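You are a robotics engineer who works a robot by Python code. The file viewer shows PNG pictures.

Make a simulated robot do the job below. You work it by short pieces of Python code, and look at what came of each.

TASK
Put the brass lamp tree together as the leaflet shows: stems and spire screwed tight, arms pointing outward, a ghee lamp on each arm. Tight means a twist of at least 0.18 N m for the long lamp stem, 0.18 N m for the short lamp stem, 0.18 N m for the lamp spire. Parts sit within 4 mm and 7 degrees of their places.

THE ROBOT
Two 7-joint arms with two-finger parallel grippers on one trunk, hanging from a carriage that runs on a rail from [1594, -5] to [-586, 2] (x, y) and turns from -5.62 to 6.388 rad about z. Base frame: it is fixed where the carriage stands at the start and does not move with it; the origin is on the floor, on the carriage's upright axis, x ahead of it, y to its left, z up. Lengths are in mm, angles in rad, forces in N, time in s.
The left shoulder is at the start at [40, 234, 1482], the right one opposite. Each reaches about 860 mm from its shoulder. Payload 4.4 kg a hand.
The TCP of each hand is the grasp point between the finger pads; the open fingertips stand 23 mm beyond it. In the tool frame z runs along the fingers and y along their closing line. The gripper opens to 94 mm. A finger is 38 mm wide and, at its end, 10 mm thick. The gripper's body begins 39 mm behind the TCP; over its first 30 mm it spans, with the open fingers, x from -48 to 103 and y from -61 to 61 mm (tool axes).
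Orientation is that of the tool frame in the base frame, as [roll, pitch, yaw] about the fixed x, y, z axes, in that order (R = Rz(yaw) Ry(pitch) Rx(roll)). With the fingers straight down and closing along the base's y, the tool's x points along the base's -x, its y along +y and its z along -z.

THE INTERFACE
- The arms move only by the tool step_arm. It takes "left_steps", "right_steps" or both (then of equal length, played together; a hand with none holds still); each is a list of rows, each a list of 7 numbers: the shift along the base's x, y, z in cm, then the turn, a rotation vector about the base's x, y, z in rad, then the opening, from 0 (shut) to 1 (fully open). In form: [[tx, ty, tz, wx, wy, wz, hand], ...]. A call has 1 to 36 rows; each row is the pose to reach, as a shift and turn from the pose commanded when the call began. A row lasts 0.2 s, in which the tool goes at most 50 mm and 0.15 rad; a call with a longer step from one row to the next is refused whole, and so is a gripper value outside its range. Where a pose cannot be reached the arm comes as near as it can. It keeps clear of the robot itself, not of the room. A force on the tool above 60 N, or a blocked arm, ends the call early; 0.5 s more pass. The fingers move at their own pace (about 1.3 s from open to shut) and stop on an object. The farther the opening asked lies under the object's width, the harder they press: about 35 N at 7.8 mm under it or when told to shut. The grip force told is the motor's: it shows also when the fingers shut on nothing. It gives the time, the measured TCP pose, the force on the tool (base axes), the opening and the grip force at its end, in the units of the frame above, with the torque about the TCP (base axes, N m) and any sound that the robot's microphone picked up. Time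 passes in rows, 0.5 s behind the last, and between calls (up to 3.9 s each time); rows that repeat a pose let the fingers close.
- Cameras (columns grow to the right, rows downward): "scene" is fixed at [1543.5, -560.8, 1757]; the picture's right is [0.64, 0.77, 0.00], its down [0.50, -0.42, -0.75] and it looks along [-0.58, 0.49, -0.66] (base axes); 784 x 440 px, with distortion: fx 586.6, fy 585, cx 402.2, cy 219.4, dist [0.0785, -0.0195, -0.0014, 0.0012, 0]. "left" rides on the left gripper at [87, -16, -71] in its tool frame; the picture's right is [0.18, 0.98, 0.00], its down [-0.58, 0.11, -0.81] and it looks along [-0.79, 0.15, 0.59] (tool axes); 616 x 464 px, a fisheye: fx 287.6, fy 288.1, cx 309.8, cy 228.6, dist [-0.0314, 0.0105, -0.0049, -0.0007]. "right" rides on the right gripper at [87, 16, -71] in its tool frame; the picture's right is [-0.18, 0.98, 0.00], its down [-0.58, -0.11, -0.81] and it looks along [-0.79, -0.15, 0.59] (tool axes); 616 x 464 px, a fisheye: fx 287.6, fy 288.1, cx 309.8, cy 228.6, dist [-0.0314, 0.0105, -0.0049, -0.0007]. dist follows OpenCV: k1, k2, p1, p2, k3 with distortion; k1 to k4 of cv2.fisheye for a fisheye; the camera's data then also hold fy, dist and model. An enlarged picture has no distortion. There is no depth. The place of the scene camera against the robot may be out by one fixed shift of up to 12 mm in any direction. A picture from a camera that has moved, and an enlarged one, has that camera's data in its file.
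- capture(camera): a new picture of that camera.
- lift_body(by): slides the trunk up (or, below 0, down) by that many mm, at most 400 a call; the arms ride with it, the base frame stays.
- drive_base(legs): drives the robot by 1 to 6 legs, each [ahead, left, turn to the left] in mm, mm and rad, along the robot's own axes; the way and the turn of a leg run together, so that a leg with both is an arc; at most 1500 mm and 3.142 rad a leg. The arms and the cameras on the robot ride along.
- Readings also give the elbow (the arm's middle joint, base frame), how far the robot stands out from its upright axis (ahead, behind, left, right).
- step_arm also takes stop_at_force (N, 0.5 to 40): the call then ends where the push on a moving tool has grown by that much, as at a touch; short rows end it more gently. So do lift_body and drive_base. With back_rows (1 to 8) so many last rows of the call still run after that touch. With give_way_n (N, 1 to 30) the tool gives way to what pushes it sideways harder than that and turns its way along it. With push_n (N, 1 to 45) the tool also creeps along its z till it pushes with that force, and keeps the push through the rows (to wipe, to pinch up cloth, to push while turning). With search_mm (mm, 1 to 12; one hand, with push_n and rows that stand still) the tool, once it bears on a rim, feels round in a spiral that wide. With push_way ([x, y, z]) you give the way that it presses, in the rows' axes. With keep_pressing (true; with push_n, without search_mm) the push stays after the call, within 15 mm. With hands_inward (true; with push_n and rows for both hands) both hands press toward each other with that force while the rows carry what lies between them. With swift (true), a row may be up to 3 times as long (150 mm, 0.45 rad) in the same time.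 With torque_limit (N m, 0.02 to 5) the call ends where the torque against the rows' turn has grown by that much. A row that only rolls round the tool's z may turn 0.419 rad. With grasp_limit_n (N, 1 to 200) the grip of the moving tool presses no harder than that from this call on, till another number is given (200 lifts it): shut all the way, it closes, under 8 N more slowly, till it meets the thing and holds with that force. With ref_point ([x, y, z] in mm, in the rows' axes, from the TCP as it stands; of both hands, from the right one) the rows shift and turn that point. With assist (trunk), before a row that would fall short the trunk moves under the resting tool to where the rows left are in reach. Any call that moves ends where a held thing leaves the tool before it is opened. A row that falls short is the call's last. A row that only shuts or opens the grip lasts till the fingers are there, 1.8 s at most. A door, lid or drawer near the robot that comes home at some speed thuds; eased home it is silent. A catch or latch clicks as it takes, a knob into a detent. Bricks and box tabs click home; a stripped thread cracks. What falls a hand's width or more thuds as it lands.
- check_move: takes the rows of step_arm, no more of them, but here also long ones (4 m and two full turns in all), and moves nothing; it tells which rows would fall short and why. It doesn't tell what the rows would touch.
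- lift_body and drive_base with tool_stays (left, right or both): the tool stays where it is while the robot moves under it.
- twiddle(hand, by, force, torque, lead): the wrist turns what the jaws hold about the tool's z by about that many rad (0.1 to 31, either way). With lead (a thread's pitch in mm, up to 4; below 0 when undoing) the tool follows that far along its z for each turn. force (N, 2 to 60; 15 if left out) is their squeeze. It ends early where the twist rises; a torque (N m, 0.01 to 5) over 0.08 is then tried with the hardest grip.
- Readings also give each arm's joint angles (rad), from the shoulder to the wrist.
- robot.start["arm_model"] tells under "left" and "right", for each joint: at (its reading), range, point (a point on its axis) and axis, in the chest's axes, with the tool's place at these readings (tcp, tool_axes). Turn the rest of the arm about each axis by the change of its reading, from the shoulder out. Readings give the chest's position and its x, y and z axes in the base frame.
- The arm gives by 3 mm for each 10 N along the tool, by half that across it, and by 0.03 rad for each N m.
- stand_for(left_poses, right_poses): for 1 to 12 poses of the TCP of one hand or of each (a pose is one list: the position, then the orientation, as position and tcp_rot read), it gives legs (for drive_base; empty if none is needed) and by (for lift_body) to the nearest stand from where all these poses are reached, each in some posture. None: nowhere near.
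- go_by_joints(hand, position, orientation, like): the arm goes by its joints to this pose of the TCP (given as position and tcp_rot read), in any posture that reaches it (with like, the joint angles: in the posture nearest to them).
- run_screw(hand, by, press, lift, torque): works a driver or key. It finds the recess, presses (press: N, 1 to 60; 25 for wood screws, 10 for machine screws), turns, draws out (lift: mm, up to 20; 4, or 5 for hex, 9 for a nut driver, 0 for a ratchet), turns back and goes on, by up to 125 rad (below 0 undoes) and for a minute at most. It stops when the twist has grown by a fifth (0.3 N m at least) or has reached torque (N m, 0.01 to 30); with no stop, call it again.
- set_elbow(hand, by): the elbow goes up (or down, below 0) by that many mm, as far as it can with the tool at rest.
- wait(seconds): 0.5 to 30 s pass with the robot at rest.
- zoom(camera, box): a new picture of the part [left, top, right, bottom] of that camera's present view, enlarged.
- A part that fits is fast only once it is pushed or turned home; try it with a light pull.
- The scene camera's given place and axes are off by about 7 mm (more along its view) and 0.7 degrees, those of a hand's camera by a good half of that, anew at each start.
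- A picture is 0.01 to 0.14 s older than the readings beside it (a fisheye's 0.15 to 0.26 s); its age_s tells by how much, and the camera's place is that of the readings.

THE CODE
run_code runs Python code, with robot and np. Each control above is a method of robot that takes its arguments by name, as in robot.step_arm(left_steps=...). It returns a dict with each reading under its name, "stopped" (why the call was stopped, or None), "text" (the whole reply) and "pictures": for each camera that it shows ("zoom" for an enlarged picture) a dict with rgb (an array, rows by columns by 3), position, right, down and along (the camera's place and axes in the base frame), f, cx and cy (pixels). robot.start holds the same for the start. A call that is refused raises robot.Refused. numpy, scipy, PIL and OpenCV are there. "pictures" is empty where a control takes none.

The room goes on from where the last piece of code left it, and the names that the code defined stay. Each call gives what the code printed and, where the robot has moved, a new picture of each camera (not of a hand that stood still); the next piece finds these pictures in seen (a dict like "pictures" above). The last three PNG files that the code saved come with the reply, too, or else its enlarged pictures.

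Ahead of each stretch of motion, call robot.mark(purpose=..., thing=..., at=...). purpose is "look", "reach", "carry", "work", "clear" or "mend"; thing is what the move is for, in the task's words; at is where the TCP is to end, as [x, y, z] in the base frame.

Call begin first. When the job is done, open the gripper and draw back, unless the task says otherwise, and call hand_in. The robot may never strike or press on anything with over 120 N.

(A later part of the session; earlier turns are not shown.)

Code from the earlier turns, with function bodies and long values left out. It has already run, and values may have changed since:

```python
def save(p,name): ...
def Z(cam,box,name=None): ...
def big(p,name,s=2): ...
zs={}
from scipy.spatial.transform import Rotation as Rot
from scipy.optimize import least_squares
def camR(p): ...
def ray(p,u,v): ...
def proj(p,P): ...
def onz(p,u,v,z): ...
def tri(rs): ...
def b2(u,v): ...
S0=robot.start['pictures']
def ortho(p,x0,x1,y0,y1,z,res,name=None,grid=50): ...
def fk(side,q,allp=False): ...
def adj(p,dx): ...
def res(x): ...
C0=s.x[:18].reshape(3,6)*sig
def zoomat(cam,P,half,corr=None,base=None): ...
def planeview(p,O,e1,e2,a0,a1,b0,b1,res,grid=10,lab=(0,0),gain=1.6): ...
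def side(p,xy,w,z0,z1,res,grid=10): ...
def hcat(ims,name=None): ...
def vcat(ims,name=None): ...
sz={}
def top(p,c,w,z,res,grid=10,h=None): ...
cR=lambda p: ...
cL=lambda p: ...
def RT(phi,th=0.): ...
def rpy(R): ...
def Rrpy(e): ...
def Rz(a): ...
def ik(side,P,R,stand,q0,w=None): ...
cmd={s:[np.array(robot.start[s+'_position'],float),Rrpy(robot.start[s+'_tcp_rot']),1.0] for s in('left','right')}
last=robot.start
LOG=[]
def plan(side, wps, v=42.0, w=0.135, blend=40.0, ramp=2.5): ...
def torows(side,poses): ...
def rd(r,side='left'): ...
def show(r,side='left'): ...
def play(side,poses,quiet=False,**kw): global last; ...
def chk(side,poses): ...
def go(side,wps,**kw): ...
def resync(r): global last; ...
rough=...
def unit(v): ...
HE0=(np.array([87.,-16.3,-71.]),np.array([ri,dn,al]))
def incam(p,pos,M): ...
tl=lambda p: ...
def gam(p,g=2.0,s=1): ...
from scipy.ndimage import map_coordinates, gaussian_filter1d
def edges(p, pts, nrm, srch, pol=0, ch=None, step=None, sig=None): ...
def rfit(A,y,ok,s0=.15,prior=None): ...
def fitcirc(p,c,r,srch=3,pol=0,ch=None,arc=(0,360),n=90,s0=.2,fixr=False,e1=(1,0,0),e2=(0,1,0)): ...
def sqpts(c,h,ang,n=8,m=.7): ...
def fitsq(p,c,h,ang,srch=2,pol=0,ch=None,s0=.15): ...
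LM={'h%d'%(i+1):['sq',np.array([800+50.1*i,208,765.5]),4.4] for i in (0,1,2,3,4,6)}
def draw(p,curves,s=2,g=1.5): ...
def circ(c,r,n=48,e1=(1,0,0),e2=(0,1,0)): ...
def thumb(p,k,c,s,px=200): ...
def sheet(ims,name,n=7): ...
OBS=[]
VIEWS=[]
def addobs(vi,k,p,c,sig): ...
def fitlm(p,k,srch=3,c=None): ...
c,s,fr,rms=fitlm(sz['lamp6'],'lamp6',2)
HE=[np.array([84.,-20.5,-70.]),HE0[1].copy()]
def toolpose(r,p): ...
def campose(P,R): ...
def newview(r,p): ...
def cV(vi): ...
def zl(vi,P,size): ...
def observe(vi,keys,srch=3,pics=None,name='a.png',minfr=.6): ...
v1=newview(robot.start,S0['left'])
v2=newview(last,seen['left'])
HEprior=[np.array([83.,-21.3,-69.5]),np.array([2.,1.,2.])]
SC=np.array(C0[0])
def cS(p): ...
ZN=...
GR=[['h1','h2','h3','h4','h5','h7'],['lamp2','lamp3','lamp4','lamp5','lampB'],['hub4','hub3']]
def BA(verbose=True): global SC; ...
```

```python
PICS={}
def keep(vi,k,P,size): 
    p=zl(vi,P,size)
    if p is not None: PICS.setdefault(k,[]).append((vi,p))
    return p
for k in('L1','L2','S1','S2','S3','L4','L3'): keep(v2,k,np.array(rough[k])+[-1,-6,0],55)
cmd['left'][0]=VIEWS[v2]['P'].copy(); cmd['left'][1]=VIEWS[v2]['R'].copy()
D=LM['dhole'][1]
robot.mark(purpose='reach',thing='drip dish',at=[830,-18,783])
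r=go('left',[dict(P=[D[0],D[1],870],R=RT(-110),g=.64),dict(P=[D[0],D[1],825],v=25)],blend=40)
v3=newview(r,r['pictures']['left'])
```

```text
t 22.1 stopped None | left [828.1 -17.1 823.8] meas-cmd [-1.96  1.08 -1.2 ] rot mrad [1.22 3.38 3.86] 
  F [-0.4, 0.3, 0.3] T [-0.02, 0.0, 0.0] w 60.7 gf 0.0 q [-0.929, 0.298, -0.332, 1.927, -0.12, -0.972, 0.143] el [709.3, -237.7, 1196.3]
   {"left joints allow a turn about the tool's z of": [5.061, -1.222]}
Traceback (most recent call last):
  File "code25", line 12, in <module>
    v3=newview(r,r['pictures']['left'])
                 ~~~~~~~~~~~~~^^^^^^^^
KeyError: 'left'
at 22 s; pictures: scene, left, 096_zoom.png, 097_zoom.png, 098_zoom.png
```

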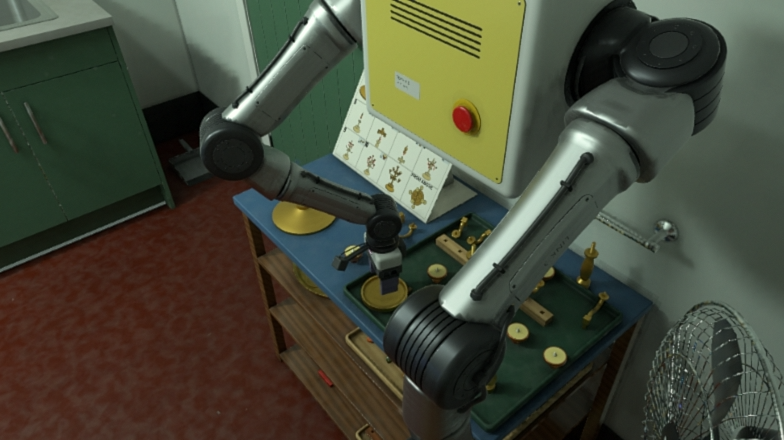

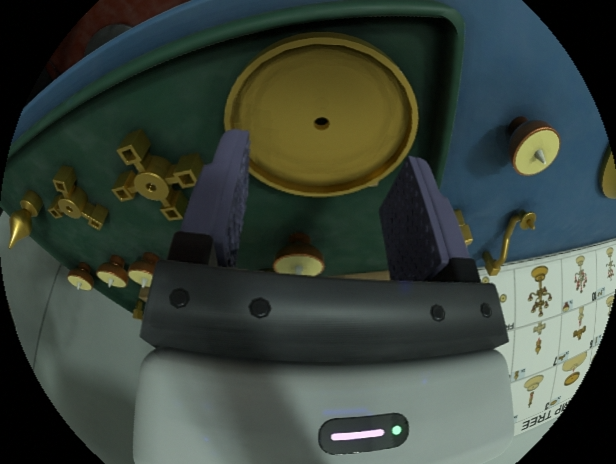

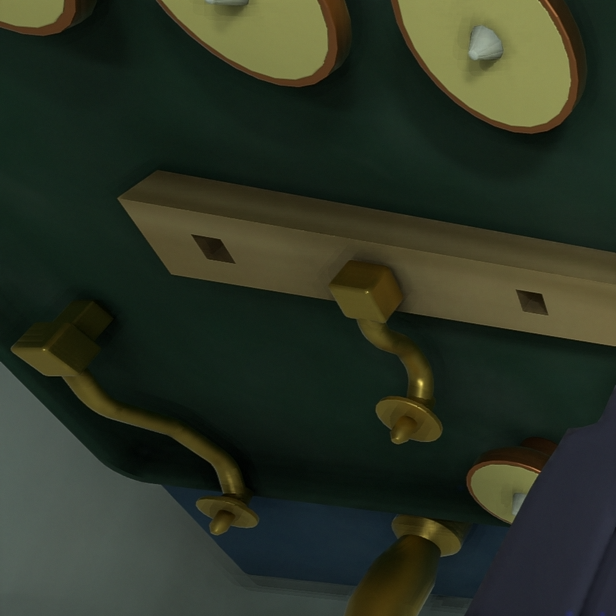

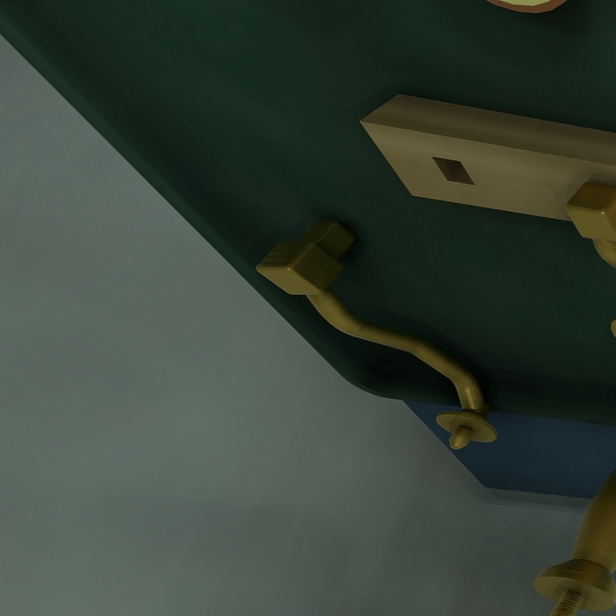

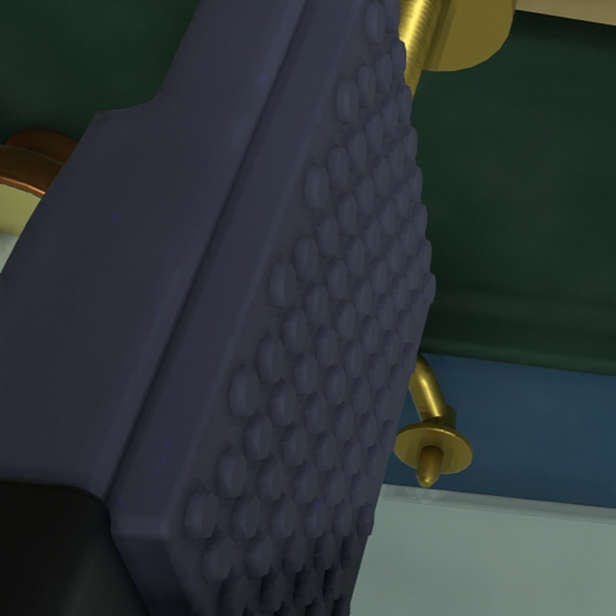

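```python
def look():
    c=robot.capture(camera='left'); return newview(last,c['pictures']['left'])
c=robot.capture(camera='left'); print(c.keys(), c['pictures']['left']['position'], seen['left']['position'])
v3=look()
observe(v3,['dhole','hub4','hub3','lamp1','lamp2','lamp4','lamp5'],2.5)
BA()
p=zl(v3,LM['dhole'][1],58)
for z in (765,766,767):
    print(z,fitcirc(p,[*LM['dhole'][1][:2],z],49,1.5,arc=(0,140)),fitcirc(p,[*LM['dhole'][1][:2],z],52,1.5,arc=(0,140)))
print(LM['dhole'][1],LM['hub4'][1],LM['hub3'][1])
draw(p,[circ([*LM['dhole'][1][:2],766],49),circ([*LM['dhole'][1][:2],766],52)]).save('b.png')
ps=zl(v3,[1141,-8,778],45); gam(ps,1.5,2).save('c.png'); PICS['spire']=[(v3,ps)]
```

```text
dict_keys(['stopped', 'text', 'taken', 'pictures']) [ 816.1 -105.6  896.2] [ 816.1 -105.6  896.2]
dhole [-1.41  0.35  0.  ] 2.88 0.72 0.2 REJECT
hub4 [0.13 2.45 0.  ] 4.32 0.98 0.15 
hub3 [1.31 2.23 0.  ] 4.03 0.9 0.17 
lamp1 [-3.53  2.67  0.  ] 20.22 0.96 0.26 
lamp2 [-0.85  4.23  0.  ] 20.21 0.61 0.18 
lamp4 [2.43 2.02 0.  ] 20.2 0.44 0.18 REJECT
lamp5 [2.5 4.2 0. ] 20.22 0.88 0.27 
scene [ -4.16   2.73 -14.37  -0.34   9.39  -5.31] HE [ 82.35 -21.54 -68.24] +- [1.12 0.86 1.15] rot [-3.71 -3.89  5.45] +- [0.89 1.12 2.29] rms 0.3 worst [(1, 'lamp1', 0.7), (1, 'h7', 0.6), (0, 'h7', 0.5), (2, 'lamp1', 0.4)]
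 view 1 [ 432.92  299.24 1088.38] -reading [0.92 0.24 0.28] -cam [-1.02 -0.12 -0.69] -cmd None rot [ 0.22 -0.   -0.05]
 view 2 [839.87 104.3  951.72] -reading [-0.23  0.2   1.12] -cam [-0.59  0.17  0.24] -cmd None rot [ 0.22  0.24 -0.08]
 view 3 [829.45 -17.74 824.23] -reading [ 1.35 -0.64  0.43] -cam [-0.35  0.11 -1.34] -cmd [-0.61  0.44 -0.77] rot [-0.25 -0.3   0.02]
765 (array([829.14, -15.09, 765.  ]), np.float64(48.84299459070968), np.float64(0.9111111111111111), 0.1632249039754886) (array([829.11, -15.25, 765.  ]), np.float64(52.315894556903935), np.float64(0.8), 0.10317145503362639)
766 (array([829.09, -15.78, 766.  ]), np.float64(48.45831908235671), np.float64(0.9222222222222223), 0.16685505265569897) (array([829.05, -15.94, 766.  ]), np.float64(51.90271167741392), np.float64(0.8), 0.10269350577880142)
767 (array([829.03, -16.45, 767.  ]), np.float64(48.05742390927549), np.float64(0.9222222222222223), 0.16602693769825974) (array([828.99, -16.64, 767.  ]), np.float64(51.502753790950635), np.float64(0.8), 0.09992902856040065)
[828.88 -15.81 759.  ] [951.64   3.67 764.01] [1061.11    3.4   764.01]
at 22 s; pictures: a.png, b.png, c.png
```

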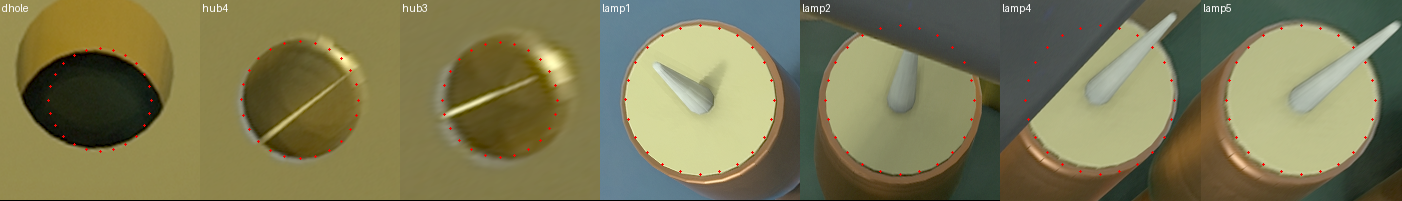

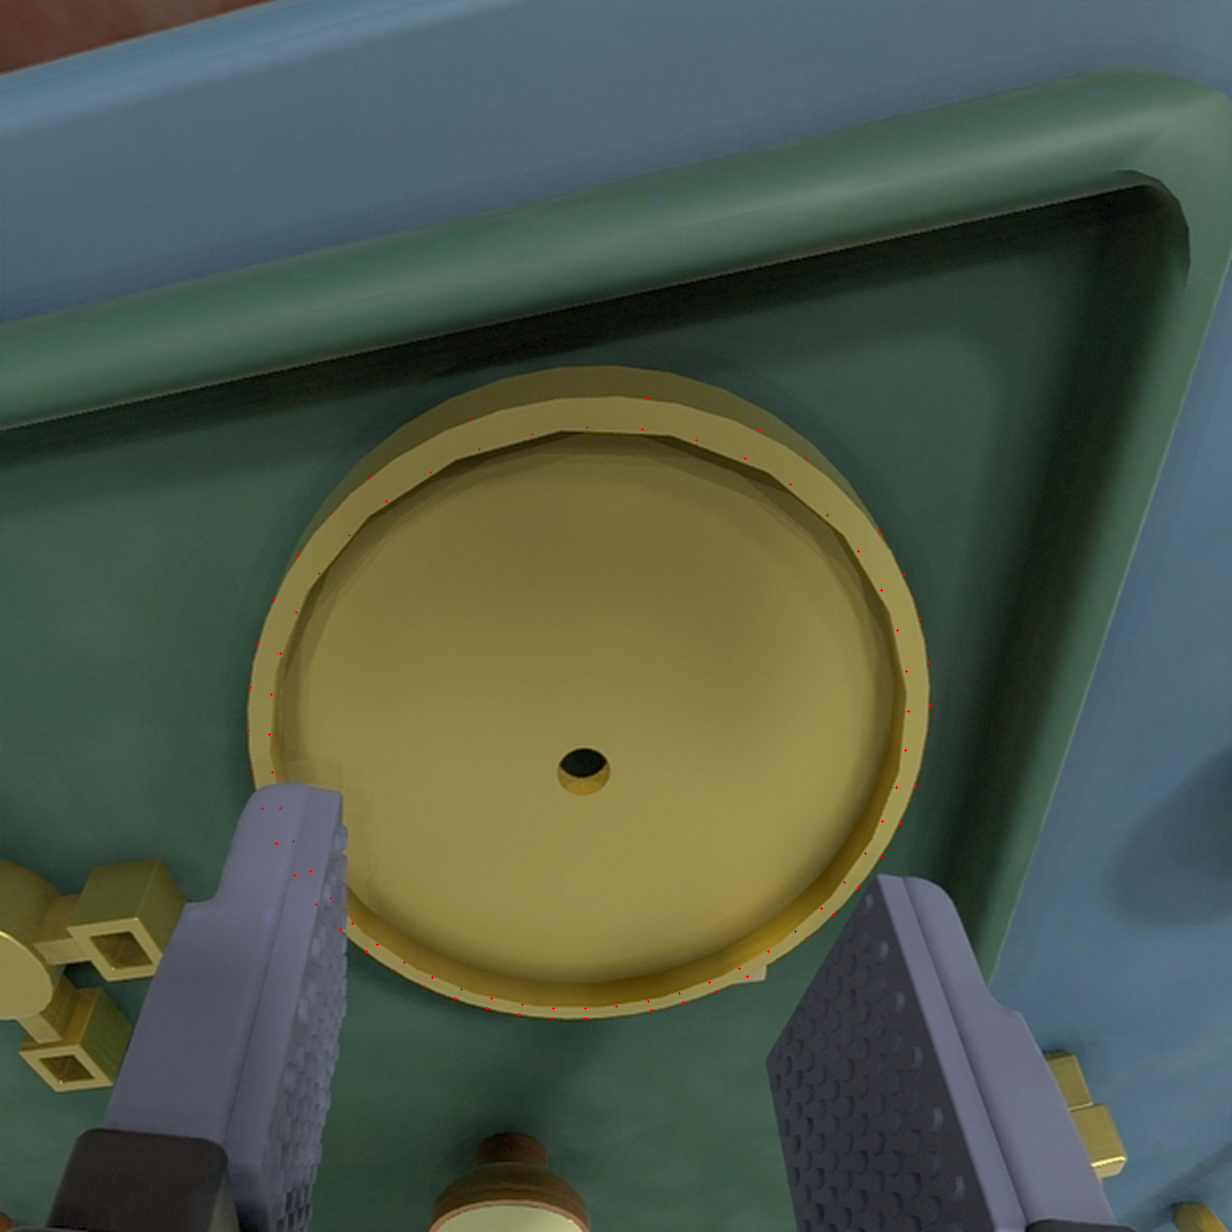

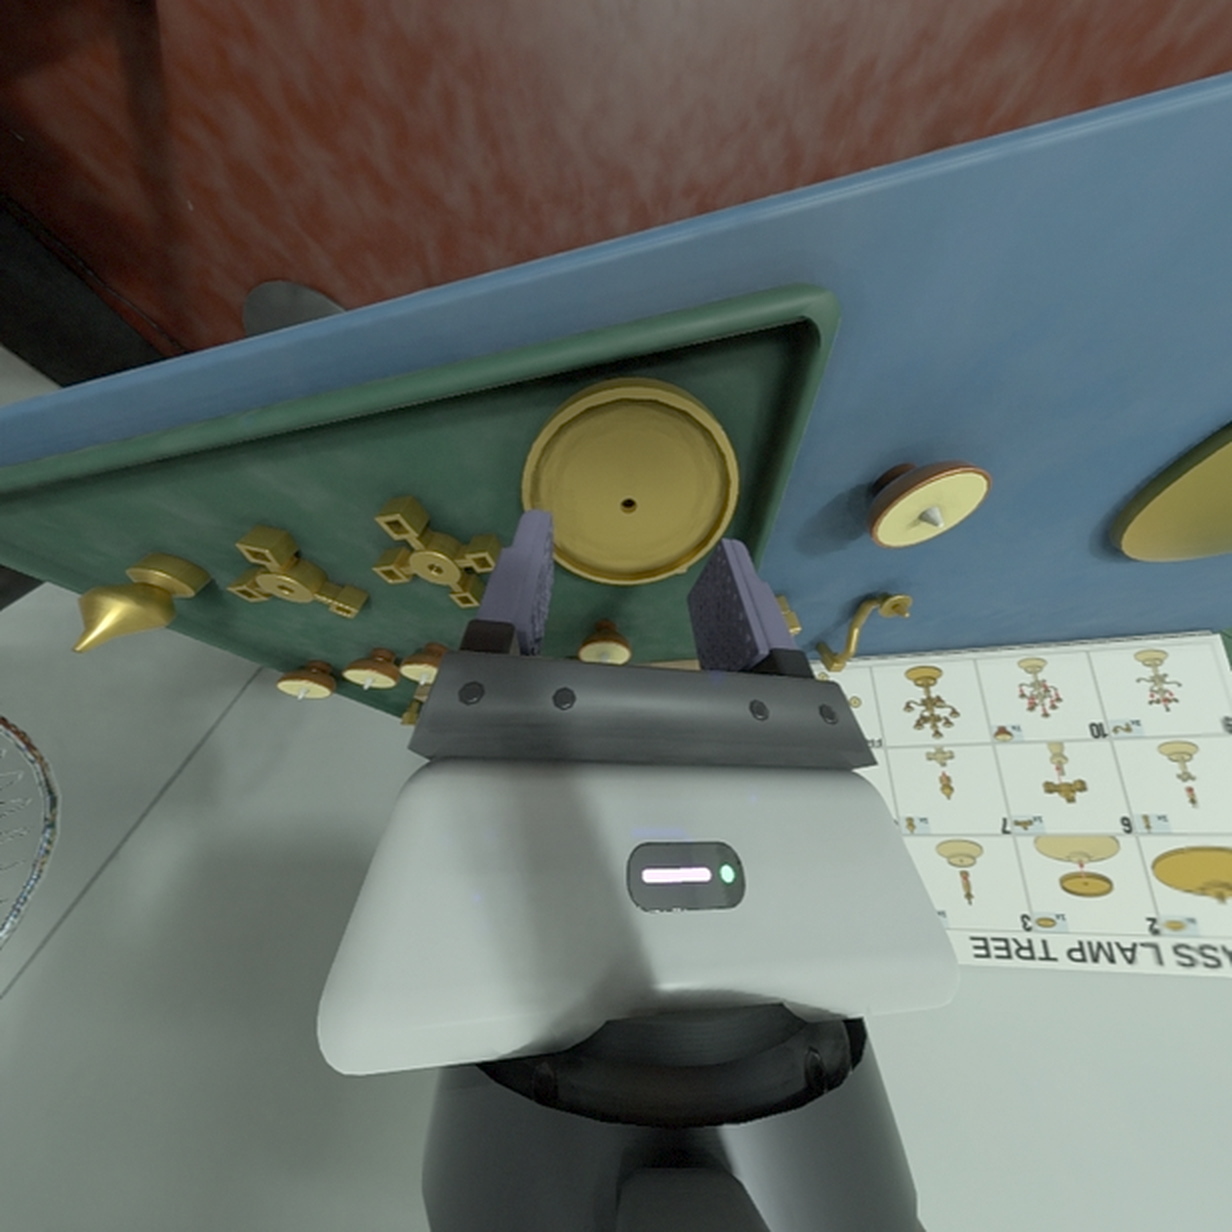

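```python
def believe(vi): cmd['left'][0]=VIEWS[vi]['P'].copy(); cmd['left'][1]=VIEWS[vi]['R'].copy()
def line(P1,step,g=None,R=None):
    P,R0,g0=cmd['left']; n=max(1,int(np.ceil(np.linalg.norm(np.array(P1)-P)/step))); return [(P+(np.array(P1)-P)*(i+1)/n,R0 if R is None else R,g0 if g is None else g) for i in range(n)]
def grip(g,n=1,**kw):
    P,R,_=cmd['left']; return play('left',[(P,R,g)]*n,**kw)
believe(v3)
r=go('left',[dict(P=[829.05,-15.9,786],R=RT(-110),v=18)])
r=play('left',line([829.05,-15.9,779],.6),stop_at_force=2.0)
print(r['text'][:400])
```

```text
t 23.4 stopped None | left [829.5 -14.8 784.8] meas-cmd [ 0.45  1.1  -1.2 ] rot mrad [-4.65 -1.06 -3.13] 
  F [0.2, 0.3, 0.1] T [-0.03, -0.02, 0.03] w 60.7 gf 0.0 q [-0.853, 0.283, -0.346, 1.782, -0.101, -0.902, 0.133] el [714.7, -220.7, 1174.0]
   {"left joints allow a turn about the tool's z of": [5.061, -1.222]}
t 25.7 stopped stopped in row 9 (left hand): the force on the tool changed by as much as was asked; the commanded pose now lies on the row's line, as far along as the tool got | left [828.1 -15.3 782. ] meas-cmd [0. 0. 0.] rot mrad [-4.65 -1.06 -5.13] 
  F [0.6, 0.0, -0.4] T [0.02, 0.02, 0.02] w 60.7 gf 0.0 q [-0.848, 0.281, -0.347, 1.768, -0.099, -0.894, 0.133] el [714.5, -222.1, 1173.2]
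   {"left joints allow a turn about the tool's z of": [5.061, -1.222], 'stopped in row 9 (left hand)': "the force on the tool changed by as much as was asked; the commanded pose now lies on the row's line, as far along as the tool got"}
t: 25.7
left_position: [828.1, -15.3, 782.0]
left_tcp_rot: [-3.139, -0.004, -1.925]
left_force: [0.6, 0.0, -0.4]
left_torque: [0.02, 0.02, 0.02]
left_gripper_width: 60.7
left_gripper_force: 0.0
left_joint angles: [-0.848, 0.281, -0.347, 1.768, -0.099, -0.894, 0.133]
left_elbow: [714.5, -222.1, 1173.2]
right_position: [1156.4, -217.7, 811.9]
right_tcp_rot: [3.14, 0.873, -0.127]
right_force: [-0.2,
at 26 s; pictures: scene, left
```

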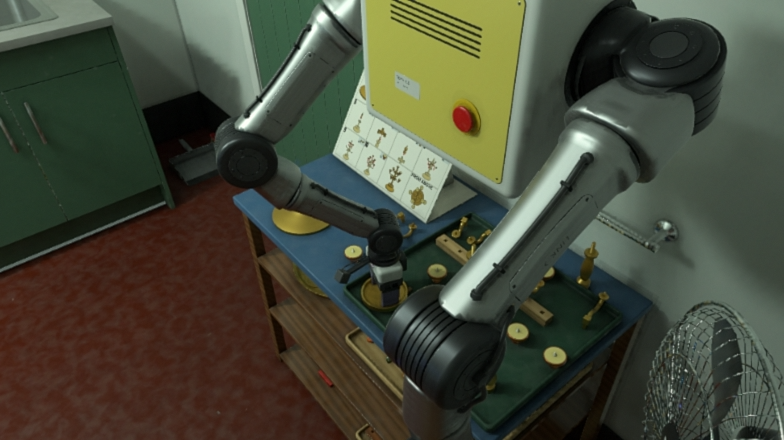

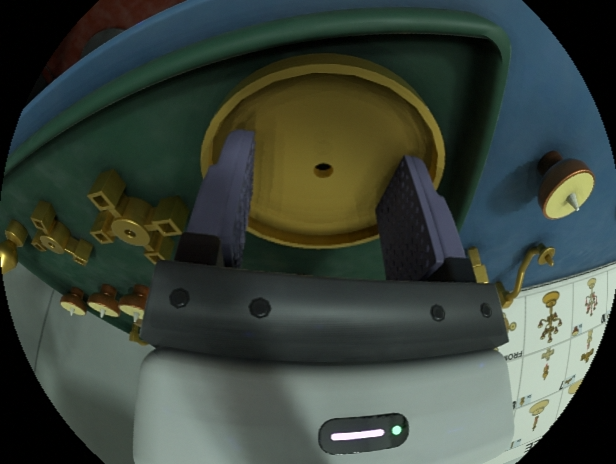

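```python
def play(side,poses,quiet=False,**kw):
    global last
    for i in range(0,len(poses),36):
        ch=poses[i:i+36]; c0=cmd[side][0].copy()
        r=robot.step_arm(**{side+'_steps':torows(side,ch)},**kw); last=r; LOG.append(r)
        if r['stopped'] or any(k in kw for k in('push_n','give_way_n')):
            P,R=rd(r,side); d=ch[-1][0]-c0
            if r['stopped'] and "row's line" in r['stopped'] and np.linalg.norm(d)>1e-6: d=unit(d); P=c0+d*((P-c0)@d)
            same=Rot.from_matrix(ch[-1][1]@cmd[side][1].T).magnitude()<.02
            cmd[side]=[P,ch[-1][1] if same and 'give_way_n' not in kw else R,ch[-1][2]]
            if r['stopped']: break
        else: cmd[side]=list(ch[-1])
    if not quiet: show(r,side)
    return r
def show(r,side='left'):
    P,R=rd(r,side); c=cmd[side]
    print('t',r.get('t'),'STOP:' if r['stopped'] else '',r['stopped'] or '','|',P,'meas-cmd',P-c[0],'mrad',(1000*Rot.from_matrix(R@c[1].T).as_rotvec()).round(0),'F',r[side+'_force'],'T',r[side+'_torque'],'w',r[side+'_gripper_width'],'gf',r[side+'_gripper_force'],'\n    q',r[side+'_joint angles'],'el',r[side+'_elbow'])
    ex={k:v for k,v in r.items() if k not in robot.start and k!='pictures' and 'joints allow' not in k and not k.startswith('stopped')}
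    if ex: print('   ',ex)
    extra=[l for l in r['text'].split('\n') if ':' not in l]
    if extra: print('   ',extra)
cmd['left'][0]=np.array([829.05,-15.9,782.])
def zl(vi,P,size):
    b=cV(vi)(VIEWS[vi]['base']); d=np.linalg.norm(np.array(P)-b['position']); half=max(22,size/d*287*1.15)
    u,v=proj(b,P)
    if not(0<u<616 and 0<v<464): return None
    while half>8 and np.hypot(abs(u-310)+half,abs(v-229)+half)>345: half*=.9
    box=[max(0,u-half),max(0,v-half),min(616,u+half),min(464,v+half)]
    return cV(vi)(Z('left',[int(round(x)) for x in box]))
v4=look()
observe(v4,['hub4','hub3','lamp1','lamp4','lamp5'],2.5,minfr=.8)
BA()
p=zl(v4,LM['dhole'][1],56)
for z in (765,766):
    print(z,fitcirc(p,[*LM['dhole'][1][:2],z],48.6,1.5,arc=(0,140)),fitcirc(p,[*LM['dhole'][1][:2],z],52,1.5,arc=(180,320)))
draw(p,[circ([829.05,-15.9,765.8],48.6),circ([829.05,-15.9,765.8],52),circ([829.05,-15.9,759],4.25,16)]).save('b.png')
```

```text
hub4 [-1.03 -1.48  0.  ] 4.28 0.75 0.07 REJECT
hub3 [-1.7  -1.53  0.  ] 4.31 0.75 0.05 REJECT
lamp1 [ 0.82 -1.6   0.  ] 20.16 0.91 0.24 
lamp4 [-3.05 -3.02  0.  ] 20.2 0.52 0.17 REJECT
lamp5 [-3.53 -3.84  0.  ] 20.19 0.77 0.19 REJECT
scene [ -3.99   1.21 -13.4   -0.47   9.41  -6.04] HE [ 82.72 -21.49 -68.57] +- [1.05 0.85 1.11] rot [-3.81 -3.72  6.28] +- [0.89 1.11 2.17] rms 0.3 worst [(1, 'lamp1', 0.7), (1, 'h7', 0.6), (0, 'h7', 0.5), (0, 'lamp2', 0.4)]
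 view 1 [ 432.88  299.25 1088.42] -reading [0.88 0.25 0.32] -cam [-1.07 -0.11 -0.65] -cmd None rot [ 0.23 -0.1  -0.02]
 view 2 [839.83 104.16 951.58] -reading [-0.27  0.06  0.98] -cam [-0.64  0.04  0.1 ] -cmd None rot [ 0.16  0.2  -0.01]
 view 3 [829.4  -18.06 823.97] -reading [ 1.3  -0.96  0.17] -cam [-0.39 -0.21 -1.6 ] -cmd [-0.66  0.12 -1.03] rot [-0.31 -0.42  0.17]
 view 4 [828.72 -15.59 782.83] -reading [ 0.62 -0.29  0.83] -cam [-0.39  1.13 -0.39] -cmd [-0.33  0.31  0.83] rot [ 0.04  0.15 -0.28]
765 (array([828.95, -15.72, 765.  ]), np.float64(48.805272662300716), np.float64(0.7222222222222222), 0.17125897781174476) (array([828.93, -15.68, 765.  ]), np.float64(52.491107406044776), np.float64(1.0), 0.03857876083150877)
766 (array([828.87, -16.64, 766.  ]), np.float64(48.204401712591654), np.float64(0.7333333333333333), 0.16920486443731136) (array([828.83, -16.65, 766.  ]), np.float64(51.885478688550336), np.float64(1.0), 0.03802433647331504)
at 26 s; pictures: a.png, b.png
```

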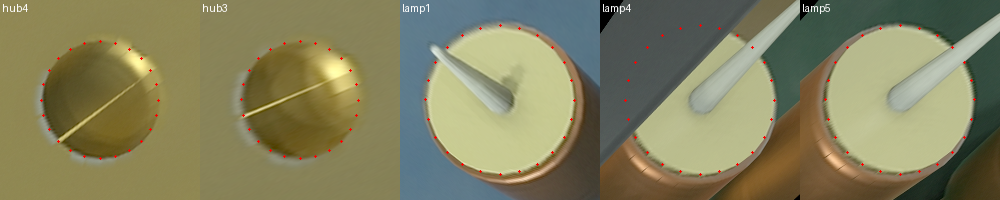

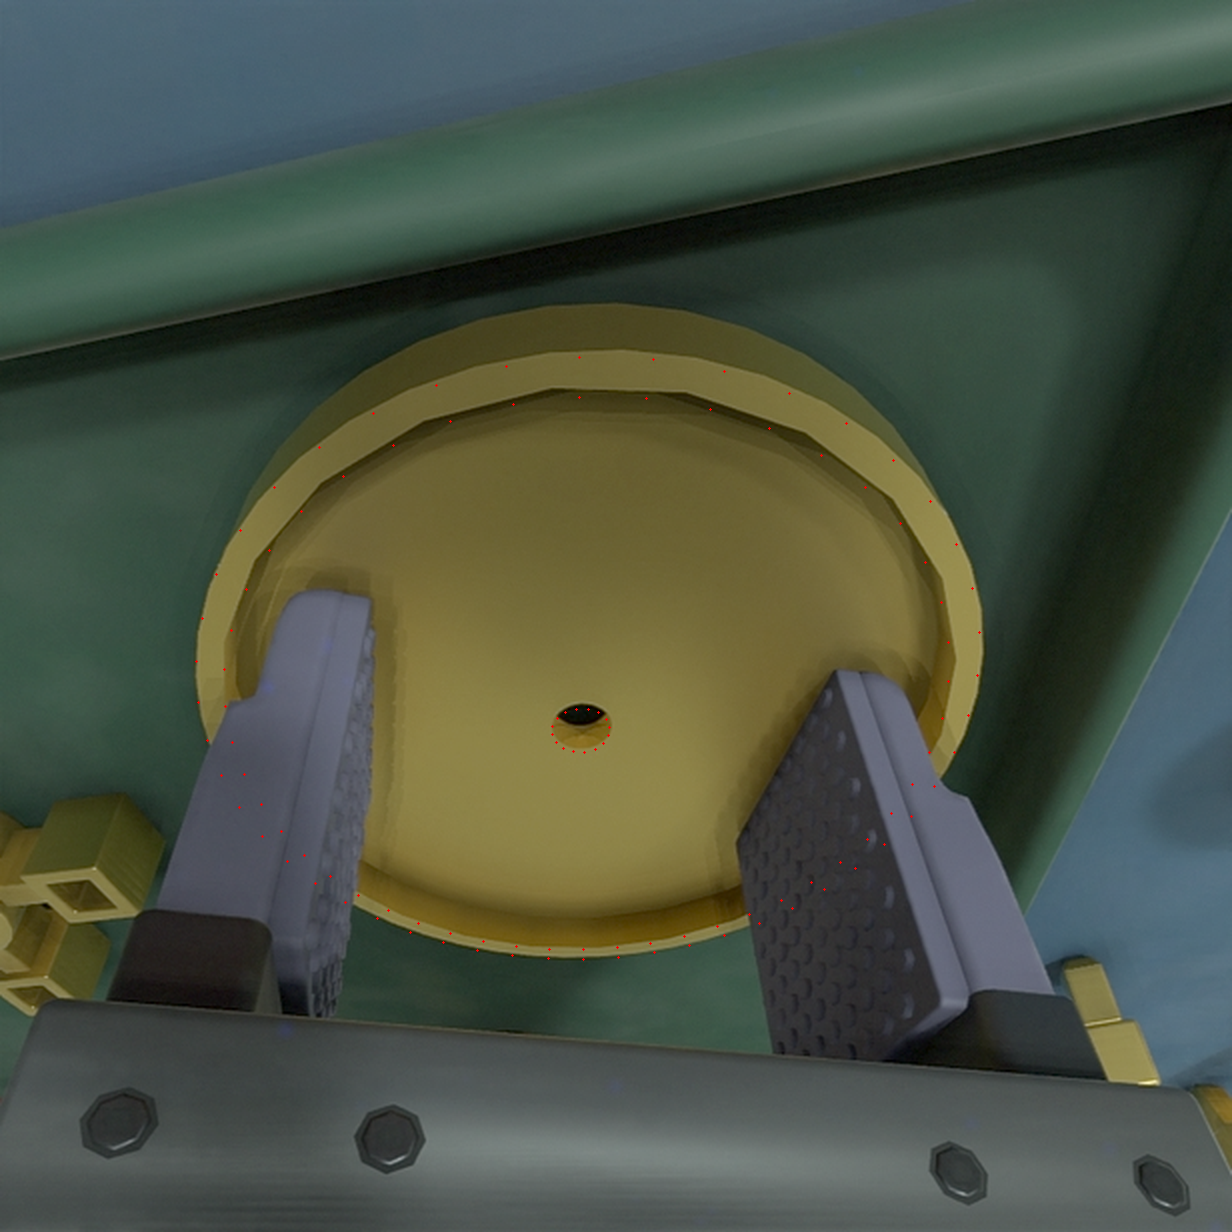

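```python
r=grip(.86)
w=r['left_gripper_width']
robot.mark(purpose='carry',thing='drip dish',at=[460,9,809])
if w<78:
    r=go('left',[dict(P=cmd['left'][0]+[0,0,25],v=12)])
```

```text
t 30.8   | [828.4 -15.6 782.1] meas-cmd [-0.65  0.3   0.1 ] mrad [-4.  1. -5.] F [-0.2, 0.5, -0.2] T [0.05, 0.06, 0.02] w 72.0 gf 0.0 
    q [-0.848, 0.279, -0.347, 1.768, -0.103, -0.894, 0.133] el [714.5, -222.1, 1173.2]
    {'left_mean force': [-0.21, 0.43, -0.01], 'right_mean force': [-0.1, 0.01, 0.11]}
t 32.1   | [829.  -15.5 806.5] meas-cmd [-0.05  0.4  -0.5 ] mrad [-5. -1. -5.] F [-0.4, 0.4, -1.5] T [-0.01, -0.03, -0.05] w 71.4 gf 0.0 
    q [-0.892, 0.297, -0.34, 1.864, -0.101, -0.948, 0.133] el [712.4, -229.4, 1186.5]
at 32 s; pictures: scene, left
```

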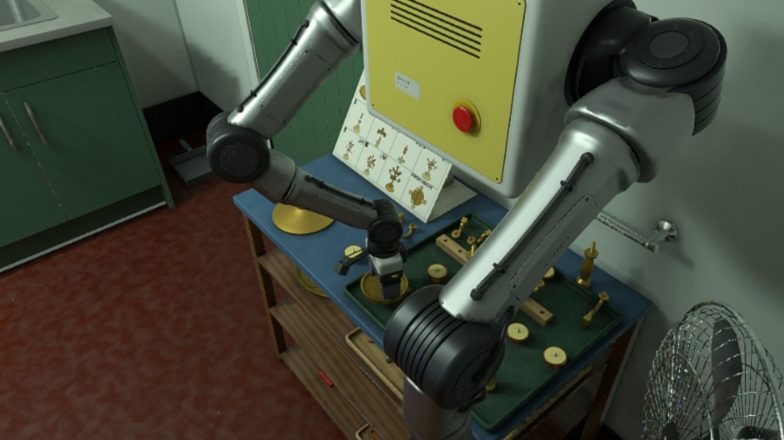

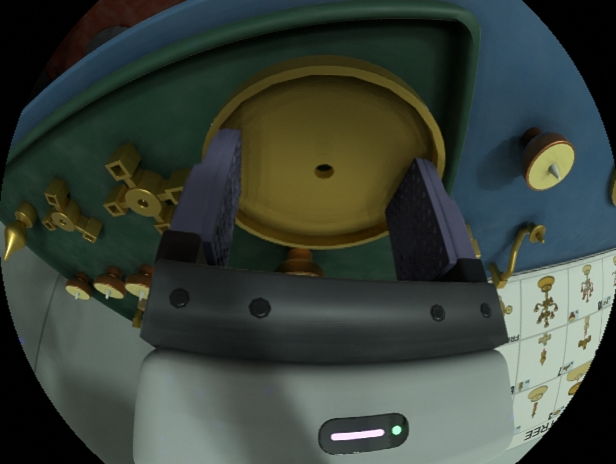

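```python
def imedges(p,uv,n2,srch,pol=None):
    t=np.arange(-srch,srch+1e-9,.5); q=uv[:,None,:]+t[None,:,None]*n2[:,None,:]; H,W=p['rgb'].shape[:2]
    ok=(q[...,0].min(1)>1)&(q[...,0].max(1)<W-2)&(q[...,1].min(1)>1)&(q[...,1].max(1)<H-2)
    im=255*(p['rgb']/255.)**.7
    gs=[gaussian_filter1d(map_coordinates(im[...,i],[q[...,1],q[...,0]],order=1,mode='nearest'),2.0,axis=1,order=1,mode='nearest') for i in range(3)]
    g=np.sqrt(sum(x*x for x in gs)); g=g*np.exp(-(t/(1.6*srch))**2/2)
    i=g.argmax(1); ok&=(i>0)&(i<len(t)-1); i=np.clip(i,1,len(t)-2); k=np.arange(len(i))
    a,b,c=g[k,i-1],g[k,i],g[k,i+1]; d=np.clip(.5*(a-c)/(a-2*b+c-1e-9),-1,1)
    return t[i]+d*.5,b,ok&(b>.5)
def mfit(pics,model,x0,sig,srch=(2.,1.,.5,.3),verbose=True,masks=None):
    # model(x,cam)->(points,tangents); srch in mm; sig: prior on x about x0
    x0=np.array(x0,float); x=x0.copy(); sig=np.array(sig,float); masks=masks or [None]*len(pics)
    for s in srch:
      for rep in range(2):
        As=[];ys=[];ws=[]
        for p,mk in zip(pics,masks):
            P,T=model(x,p['position']); uv=proj(p,P); t2=proj(p,P+.05*T)-uv; t2/=np.linalg.norm(t2,axis=1)[:,None]+1e-12; n2=np.c_[-t2[:,1],t2[:,0]]
            sc=p['f']/np.median((P-p['position'])@p['along']); d,g,ok=imedges(p,uv,n2,max(3,s*sc))
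            if mk is not None: ok&=mk(P,p)
            J=np.stack([((proj(p,model(x+np.eye(len(x))[j]*sig[j]*1e-3,p['position'])[0])-uv)*n2).sum(1)/1e-3 for j in range(len(x))],1)
            u=max(.06*sc,.5); As.append(J[ok]/u); ys.append(d[ok]/u); ws.append(np.full(ok.sum(),max(s*sc/3,u)/u))
        A=np.concatenate(As); y=np.concatenate(ys); s0=np.concatenate(ws); dz=np.zeros(len(x)); z=(x-x0)/sig
        for it in range(15):
            w=1/(1+((A@dz-y)/s0)**2)**2/4; Hh=(A*w[:,None]).T@A+np.eye(len(x)); dz=np.linalg.solve(Hh,(A*w[:,None]).T@y-z)
        x=x+dz*sig
    e=A@dz-y; sd=np.sqrt(np.diag(np.linalg.inv(Hh)))*sig
    if verbose: print('fit',x.round(2),'+-',sd.round(2),'n',len(y),'inl',np.mean(abs(e)<2).round(2))
    return x
def ring(r,z,n=60,a0=0,a1=360):
    a=np.radians(np.linspace(a0,a1,n,endpoint=False)); return np.c_[r*np.cos(a),r*np.sin(a),np.full(n,z)],np.c_[-np.sin(a),np.cos(a),np.zeros(n)]
def cat(L): return np.concatenate([a for a,b in L]),np.concatenate([b for a,b in L])
def place(m,t,R): return m[0]@R.T+t,m[1]@R.T
def rv(*d): return Rot.from_rotvec(np.radians(d)).as_matrix()
def handmask(vi=None,w=None):
    # True where the sight line misses the fingers and the body
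    Pt,Rt=(VIEWS[vi]['P'],VIEWS[vi]['R']); w=(last['left_gripper_width'] if w is None else w)/2
    bx=[([-20,w-.3,-40],[20,w+14,24]),([-20,-w-14,-40],[20,-w+.3,24]),([-28,-52,-100],[28,52,-38])]
    def f(P,p):
        o=Rt.T@(p['position']-Pt); q=(P-Pt)@Rt; d=q-o; ok=np.ones(len(P),bool)
        for lo,hi in bx:
            t0=(np.array(lo)-o)/d; t1=(np.array(hi)-o)/d; a=np.minimum(t0,t1).max(1); b=np.maximum(t0,t1).min(1); ok&=~((a<b)&(a<1)&(b>0))
        return ok
    return f
def intool(vi,P): return VIEWS[vi]['R'].T@(np.array(P)-VIEWS[vi]['P'])
v5=look(); V=VIEWS[v5]; c=V['P']+V['R']@[0,0,23]; p=zl(v5,c,56)
def dishm(x,cam): return place(cat([ring(52,x[5],120),ring(4.25,0,16,0,200),ring(52,x[5]-x[6],40,200,100+200)]),x[:3],rv(x[3],x[4],0))
x=mfit([p],dishm,[*c,0,0,6.8,11],[2,2,2,2,2,1,1],masks=[handmask(v5)])
print('dish floor centre in tool',intool(v5,x[:3]),'axis',V['R'].T@rv(x[3],x[4],0)[:,2])
draw(p,[dishm(x,None)[0]]).save('a.png')
```

```text
fit [829.17 -15.64 783.76  -0.21  -0.02   6.96  10.93] +- [0.04 0.09 0.17 0.13 0.15 0.16 0.17] n 134 inl 0.97
dish floor centre in tool [ 0.22  0.01 24.06] axis [-0. -0. -1.]
at 34 s; pictures: a.png
```

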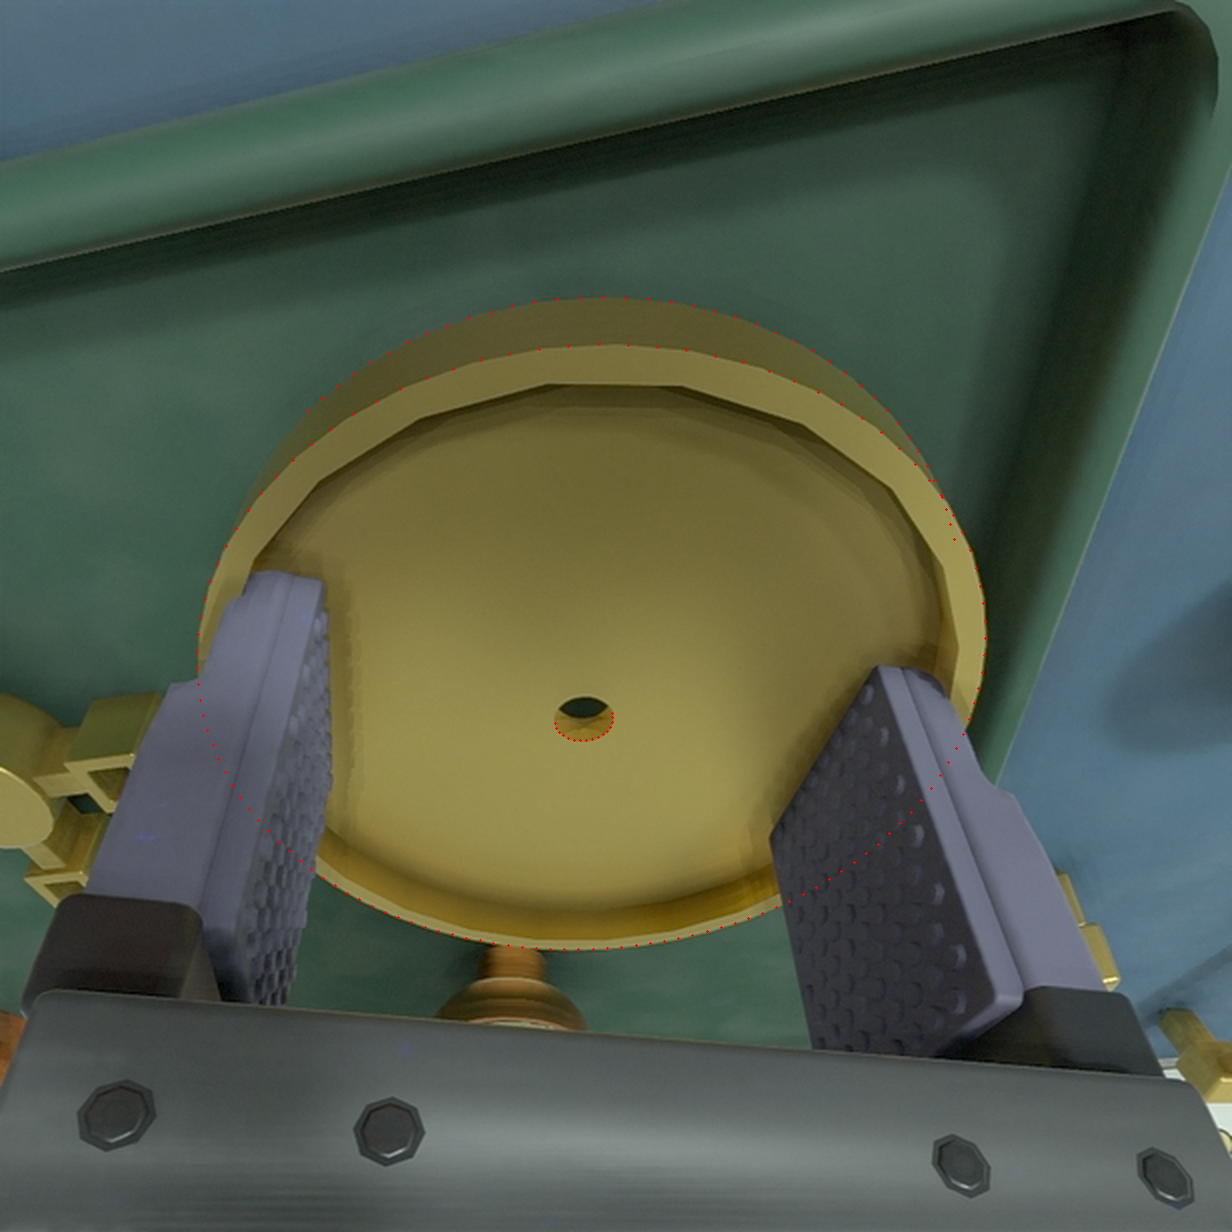

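```python
HEprior=[np.array([82.5,-21.5,-69.]),np.array([.3,.2,.6])]
BA(0); B=LM['boss'][1]; print(HE[0],B,LM['brim'][1])
believe(v5); cmd['left'][0]=.5*(cmd['left'][0]+np.array([829.05,-15.9,807.]))
r=go('left',[dict(P=[800,-14,850],R=RT(-105)),dict(P=[B[0],B[1],850],R=RT(-45),b=25),dict(P=[B[0],B[1],832],v=12)],blend=40,v=38)
v6=look()
```

```text
[ 82.51 -21.51 -68.85] [460.57  11.18 782.5 ] [460.55  11.17 748.69]
t 39.7   | [462.5  11.6 830.4] meas-cmd [ 1.93  0.42 -1.6 ] mrad [-1. -3. -1.] F [-0.4, 0.3, -2.7] T [-0.03, -0.01, 0.04] w 72.1 gf 0.0 
    q [-0.908, 0.646, 0.298, 1.473, 0.944, -0.813, 0.358] el [573.4, -181.5, 1230.7]
at 40 s; pictures: scene, left
```

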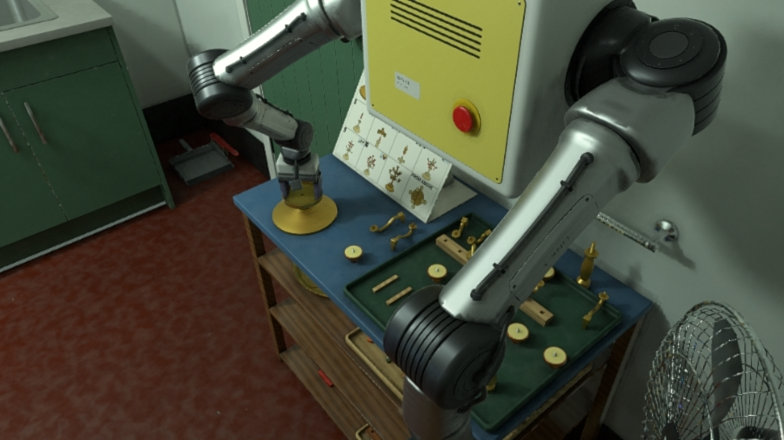

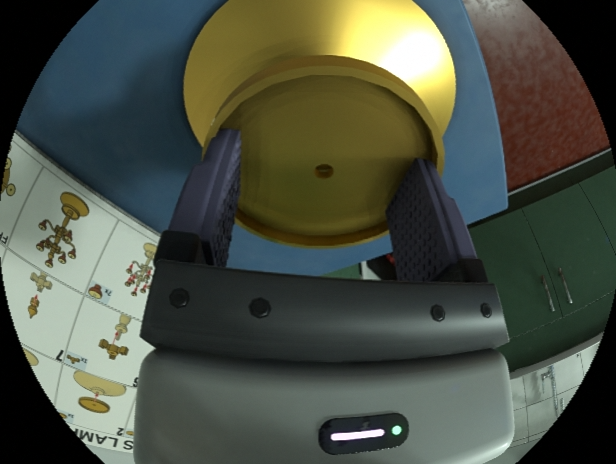

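```python
V=VIEWS[v6]; pb=cV(v6)(Z('left',[170,0,470,170])); c=V['P']+V['R']@[0,0,24]; pd=zl(v6,c,56)
def notdish(c,r=54,z=None):
    def f(P,p):
        o=p['position']; t=(c[2]-o[2])/(P[:,2]-o[2]); q=o+(P-o)*t[:,None]; return np.hypot(q[:,0]-c[0],q[:,1]-c[1])>r
    return f
def rimm(x,cam): return place(ring(x[3],0,200),x[:3],np.eye(3))
xb=mfit([pb],rimm,[*LM['brim'][1],85],[3,3,2,.02],masks=[notdish(c,56)])
def dishm2(x,cam): return place(cat([ring(52,7,120),ring(52,-4,40,260,260+100)]),x[:3],rv(x[3],x[4],0))
xd=mfit([pd],dishm2,[*c,0,0],[2,2,2,2,2],masks=[handmask(v6)]); print('in tool',intool(v6,xd[:3]),'dish-base',xd[:3]-xb[:3])
ps=zoomat('scene',[460,10,790],36,cS)
xbs=mfit([ps],rimm,[*LM['brim'][1],85],[3,3,.01,1],masks=[notdish(c,75)])
def dishm3(x,cam): return place(cat([ring(52,7,120),ring(52,-4,40,280,280+100)]),x[:3],np.eye(3))
xds=mfit([ps],dishm3,[*(xd[:3]-xb[:3]+xbs[:3])],[2,2,.01]); print('scene dish-base',xds[:3]-xbs[:3])
hcat([draw(pb,[rimm(xb,0)[0]],1),draw(pd,[dishm2(xd,0)[0]],1)],'a.png'); draw(ps,[rimm(xbs,0)[0],dishm3(xds,0)[0]]).save('b.png')
```

```text
fit [459.32  12.04 747.51  85.  ] +- [0.04 0.04 0.14 0.02] n 110 inl 1.0
fit [461.74  11.49 807.11  -0.17  -0.04] +- [0.09 0.04 0.14 0.14 0.15] n 116 inl 0.93
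in tool [-0.19  0.05 24.18] dish-base [ 2.42 -0.55 59.6 ]
fit [460.65  11.08 748.69  84.73] +- [0.09 0.07 0.01 0.05] n 134 inl 1.0
fit [463.04  10.7  808.28] +- [0.1  0.09 0.01] n 151 inl 0.74
scene dish-base [ 2.39 -0.38 59.6 ]
at 42 s; pictures: a.png, b.png
```

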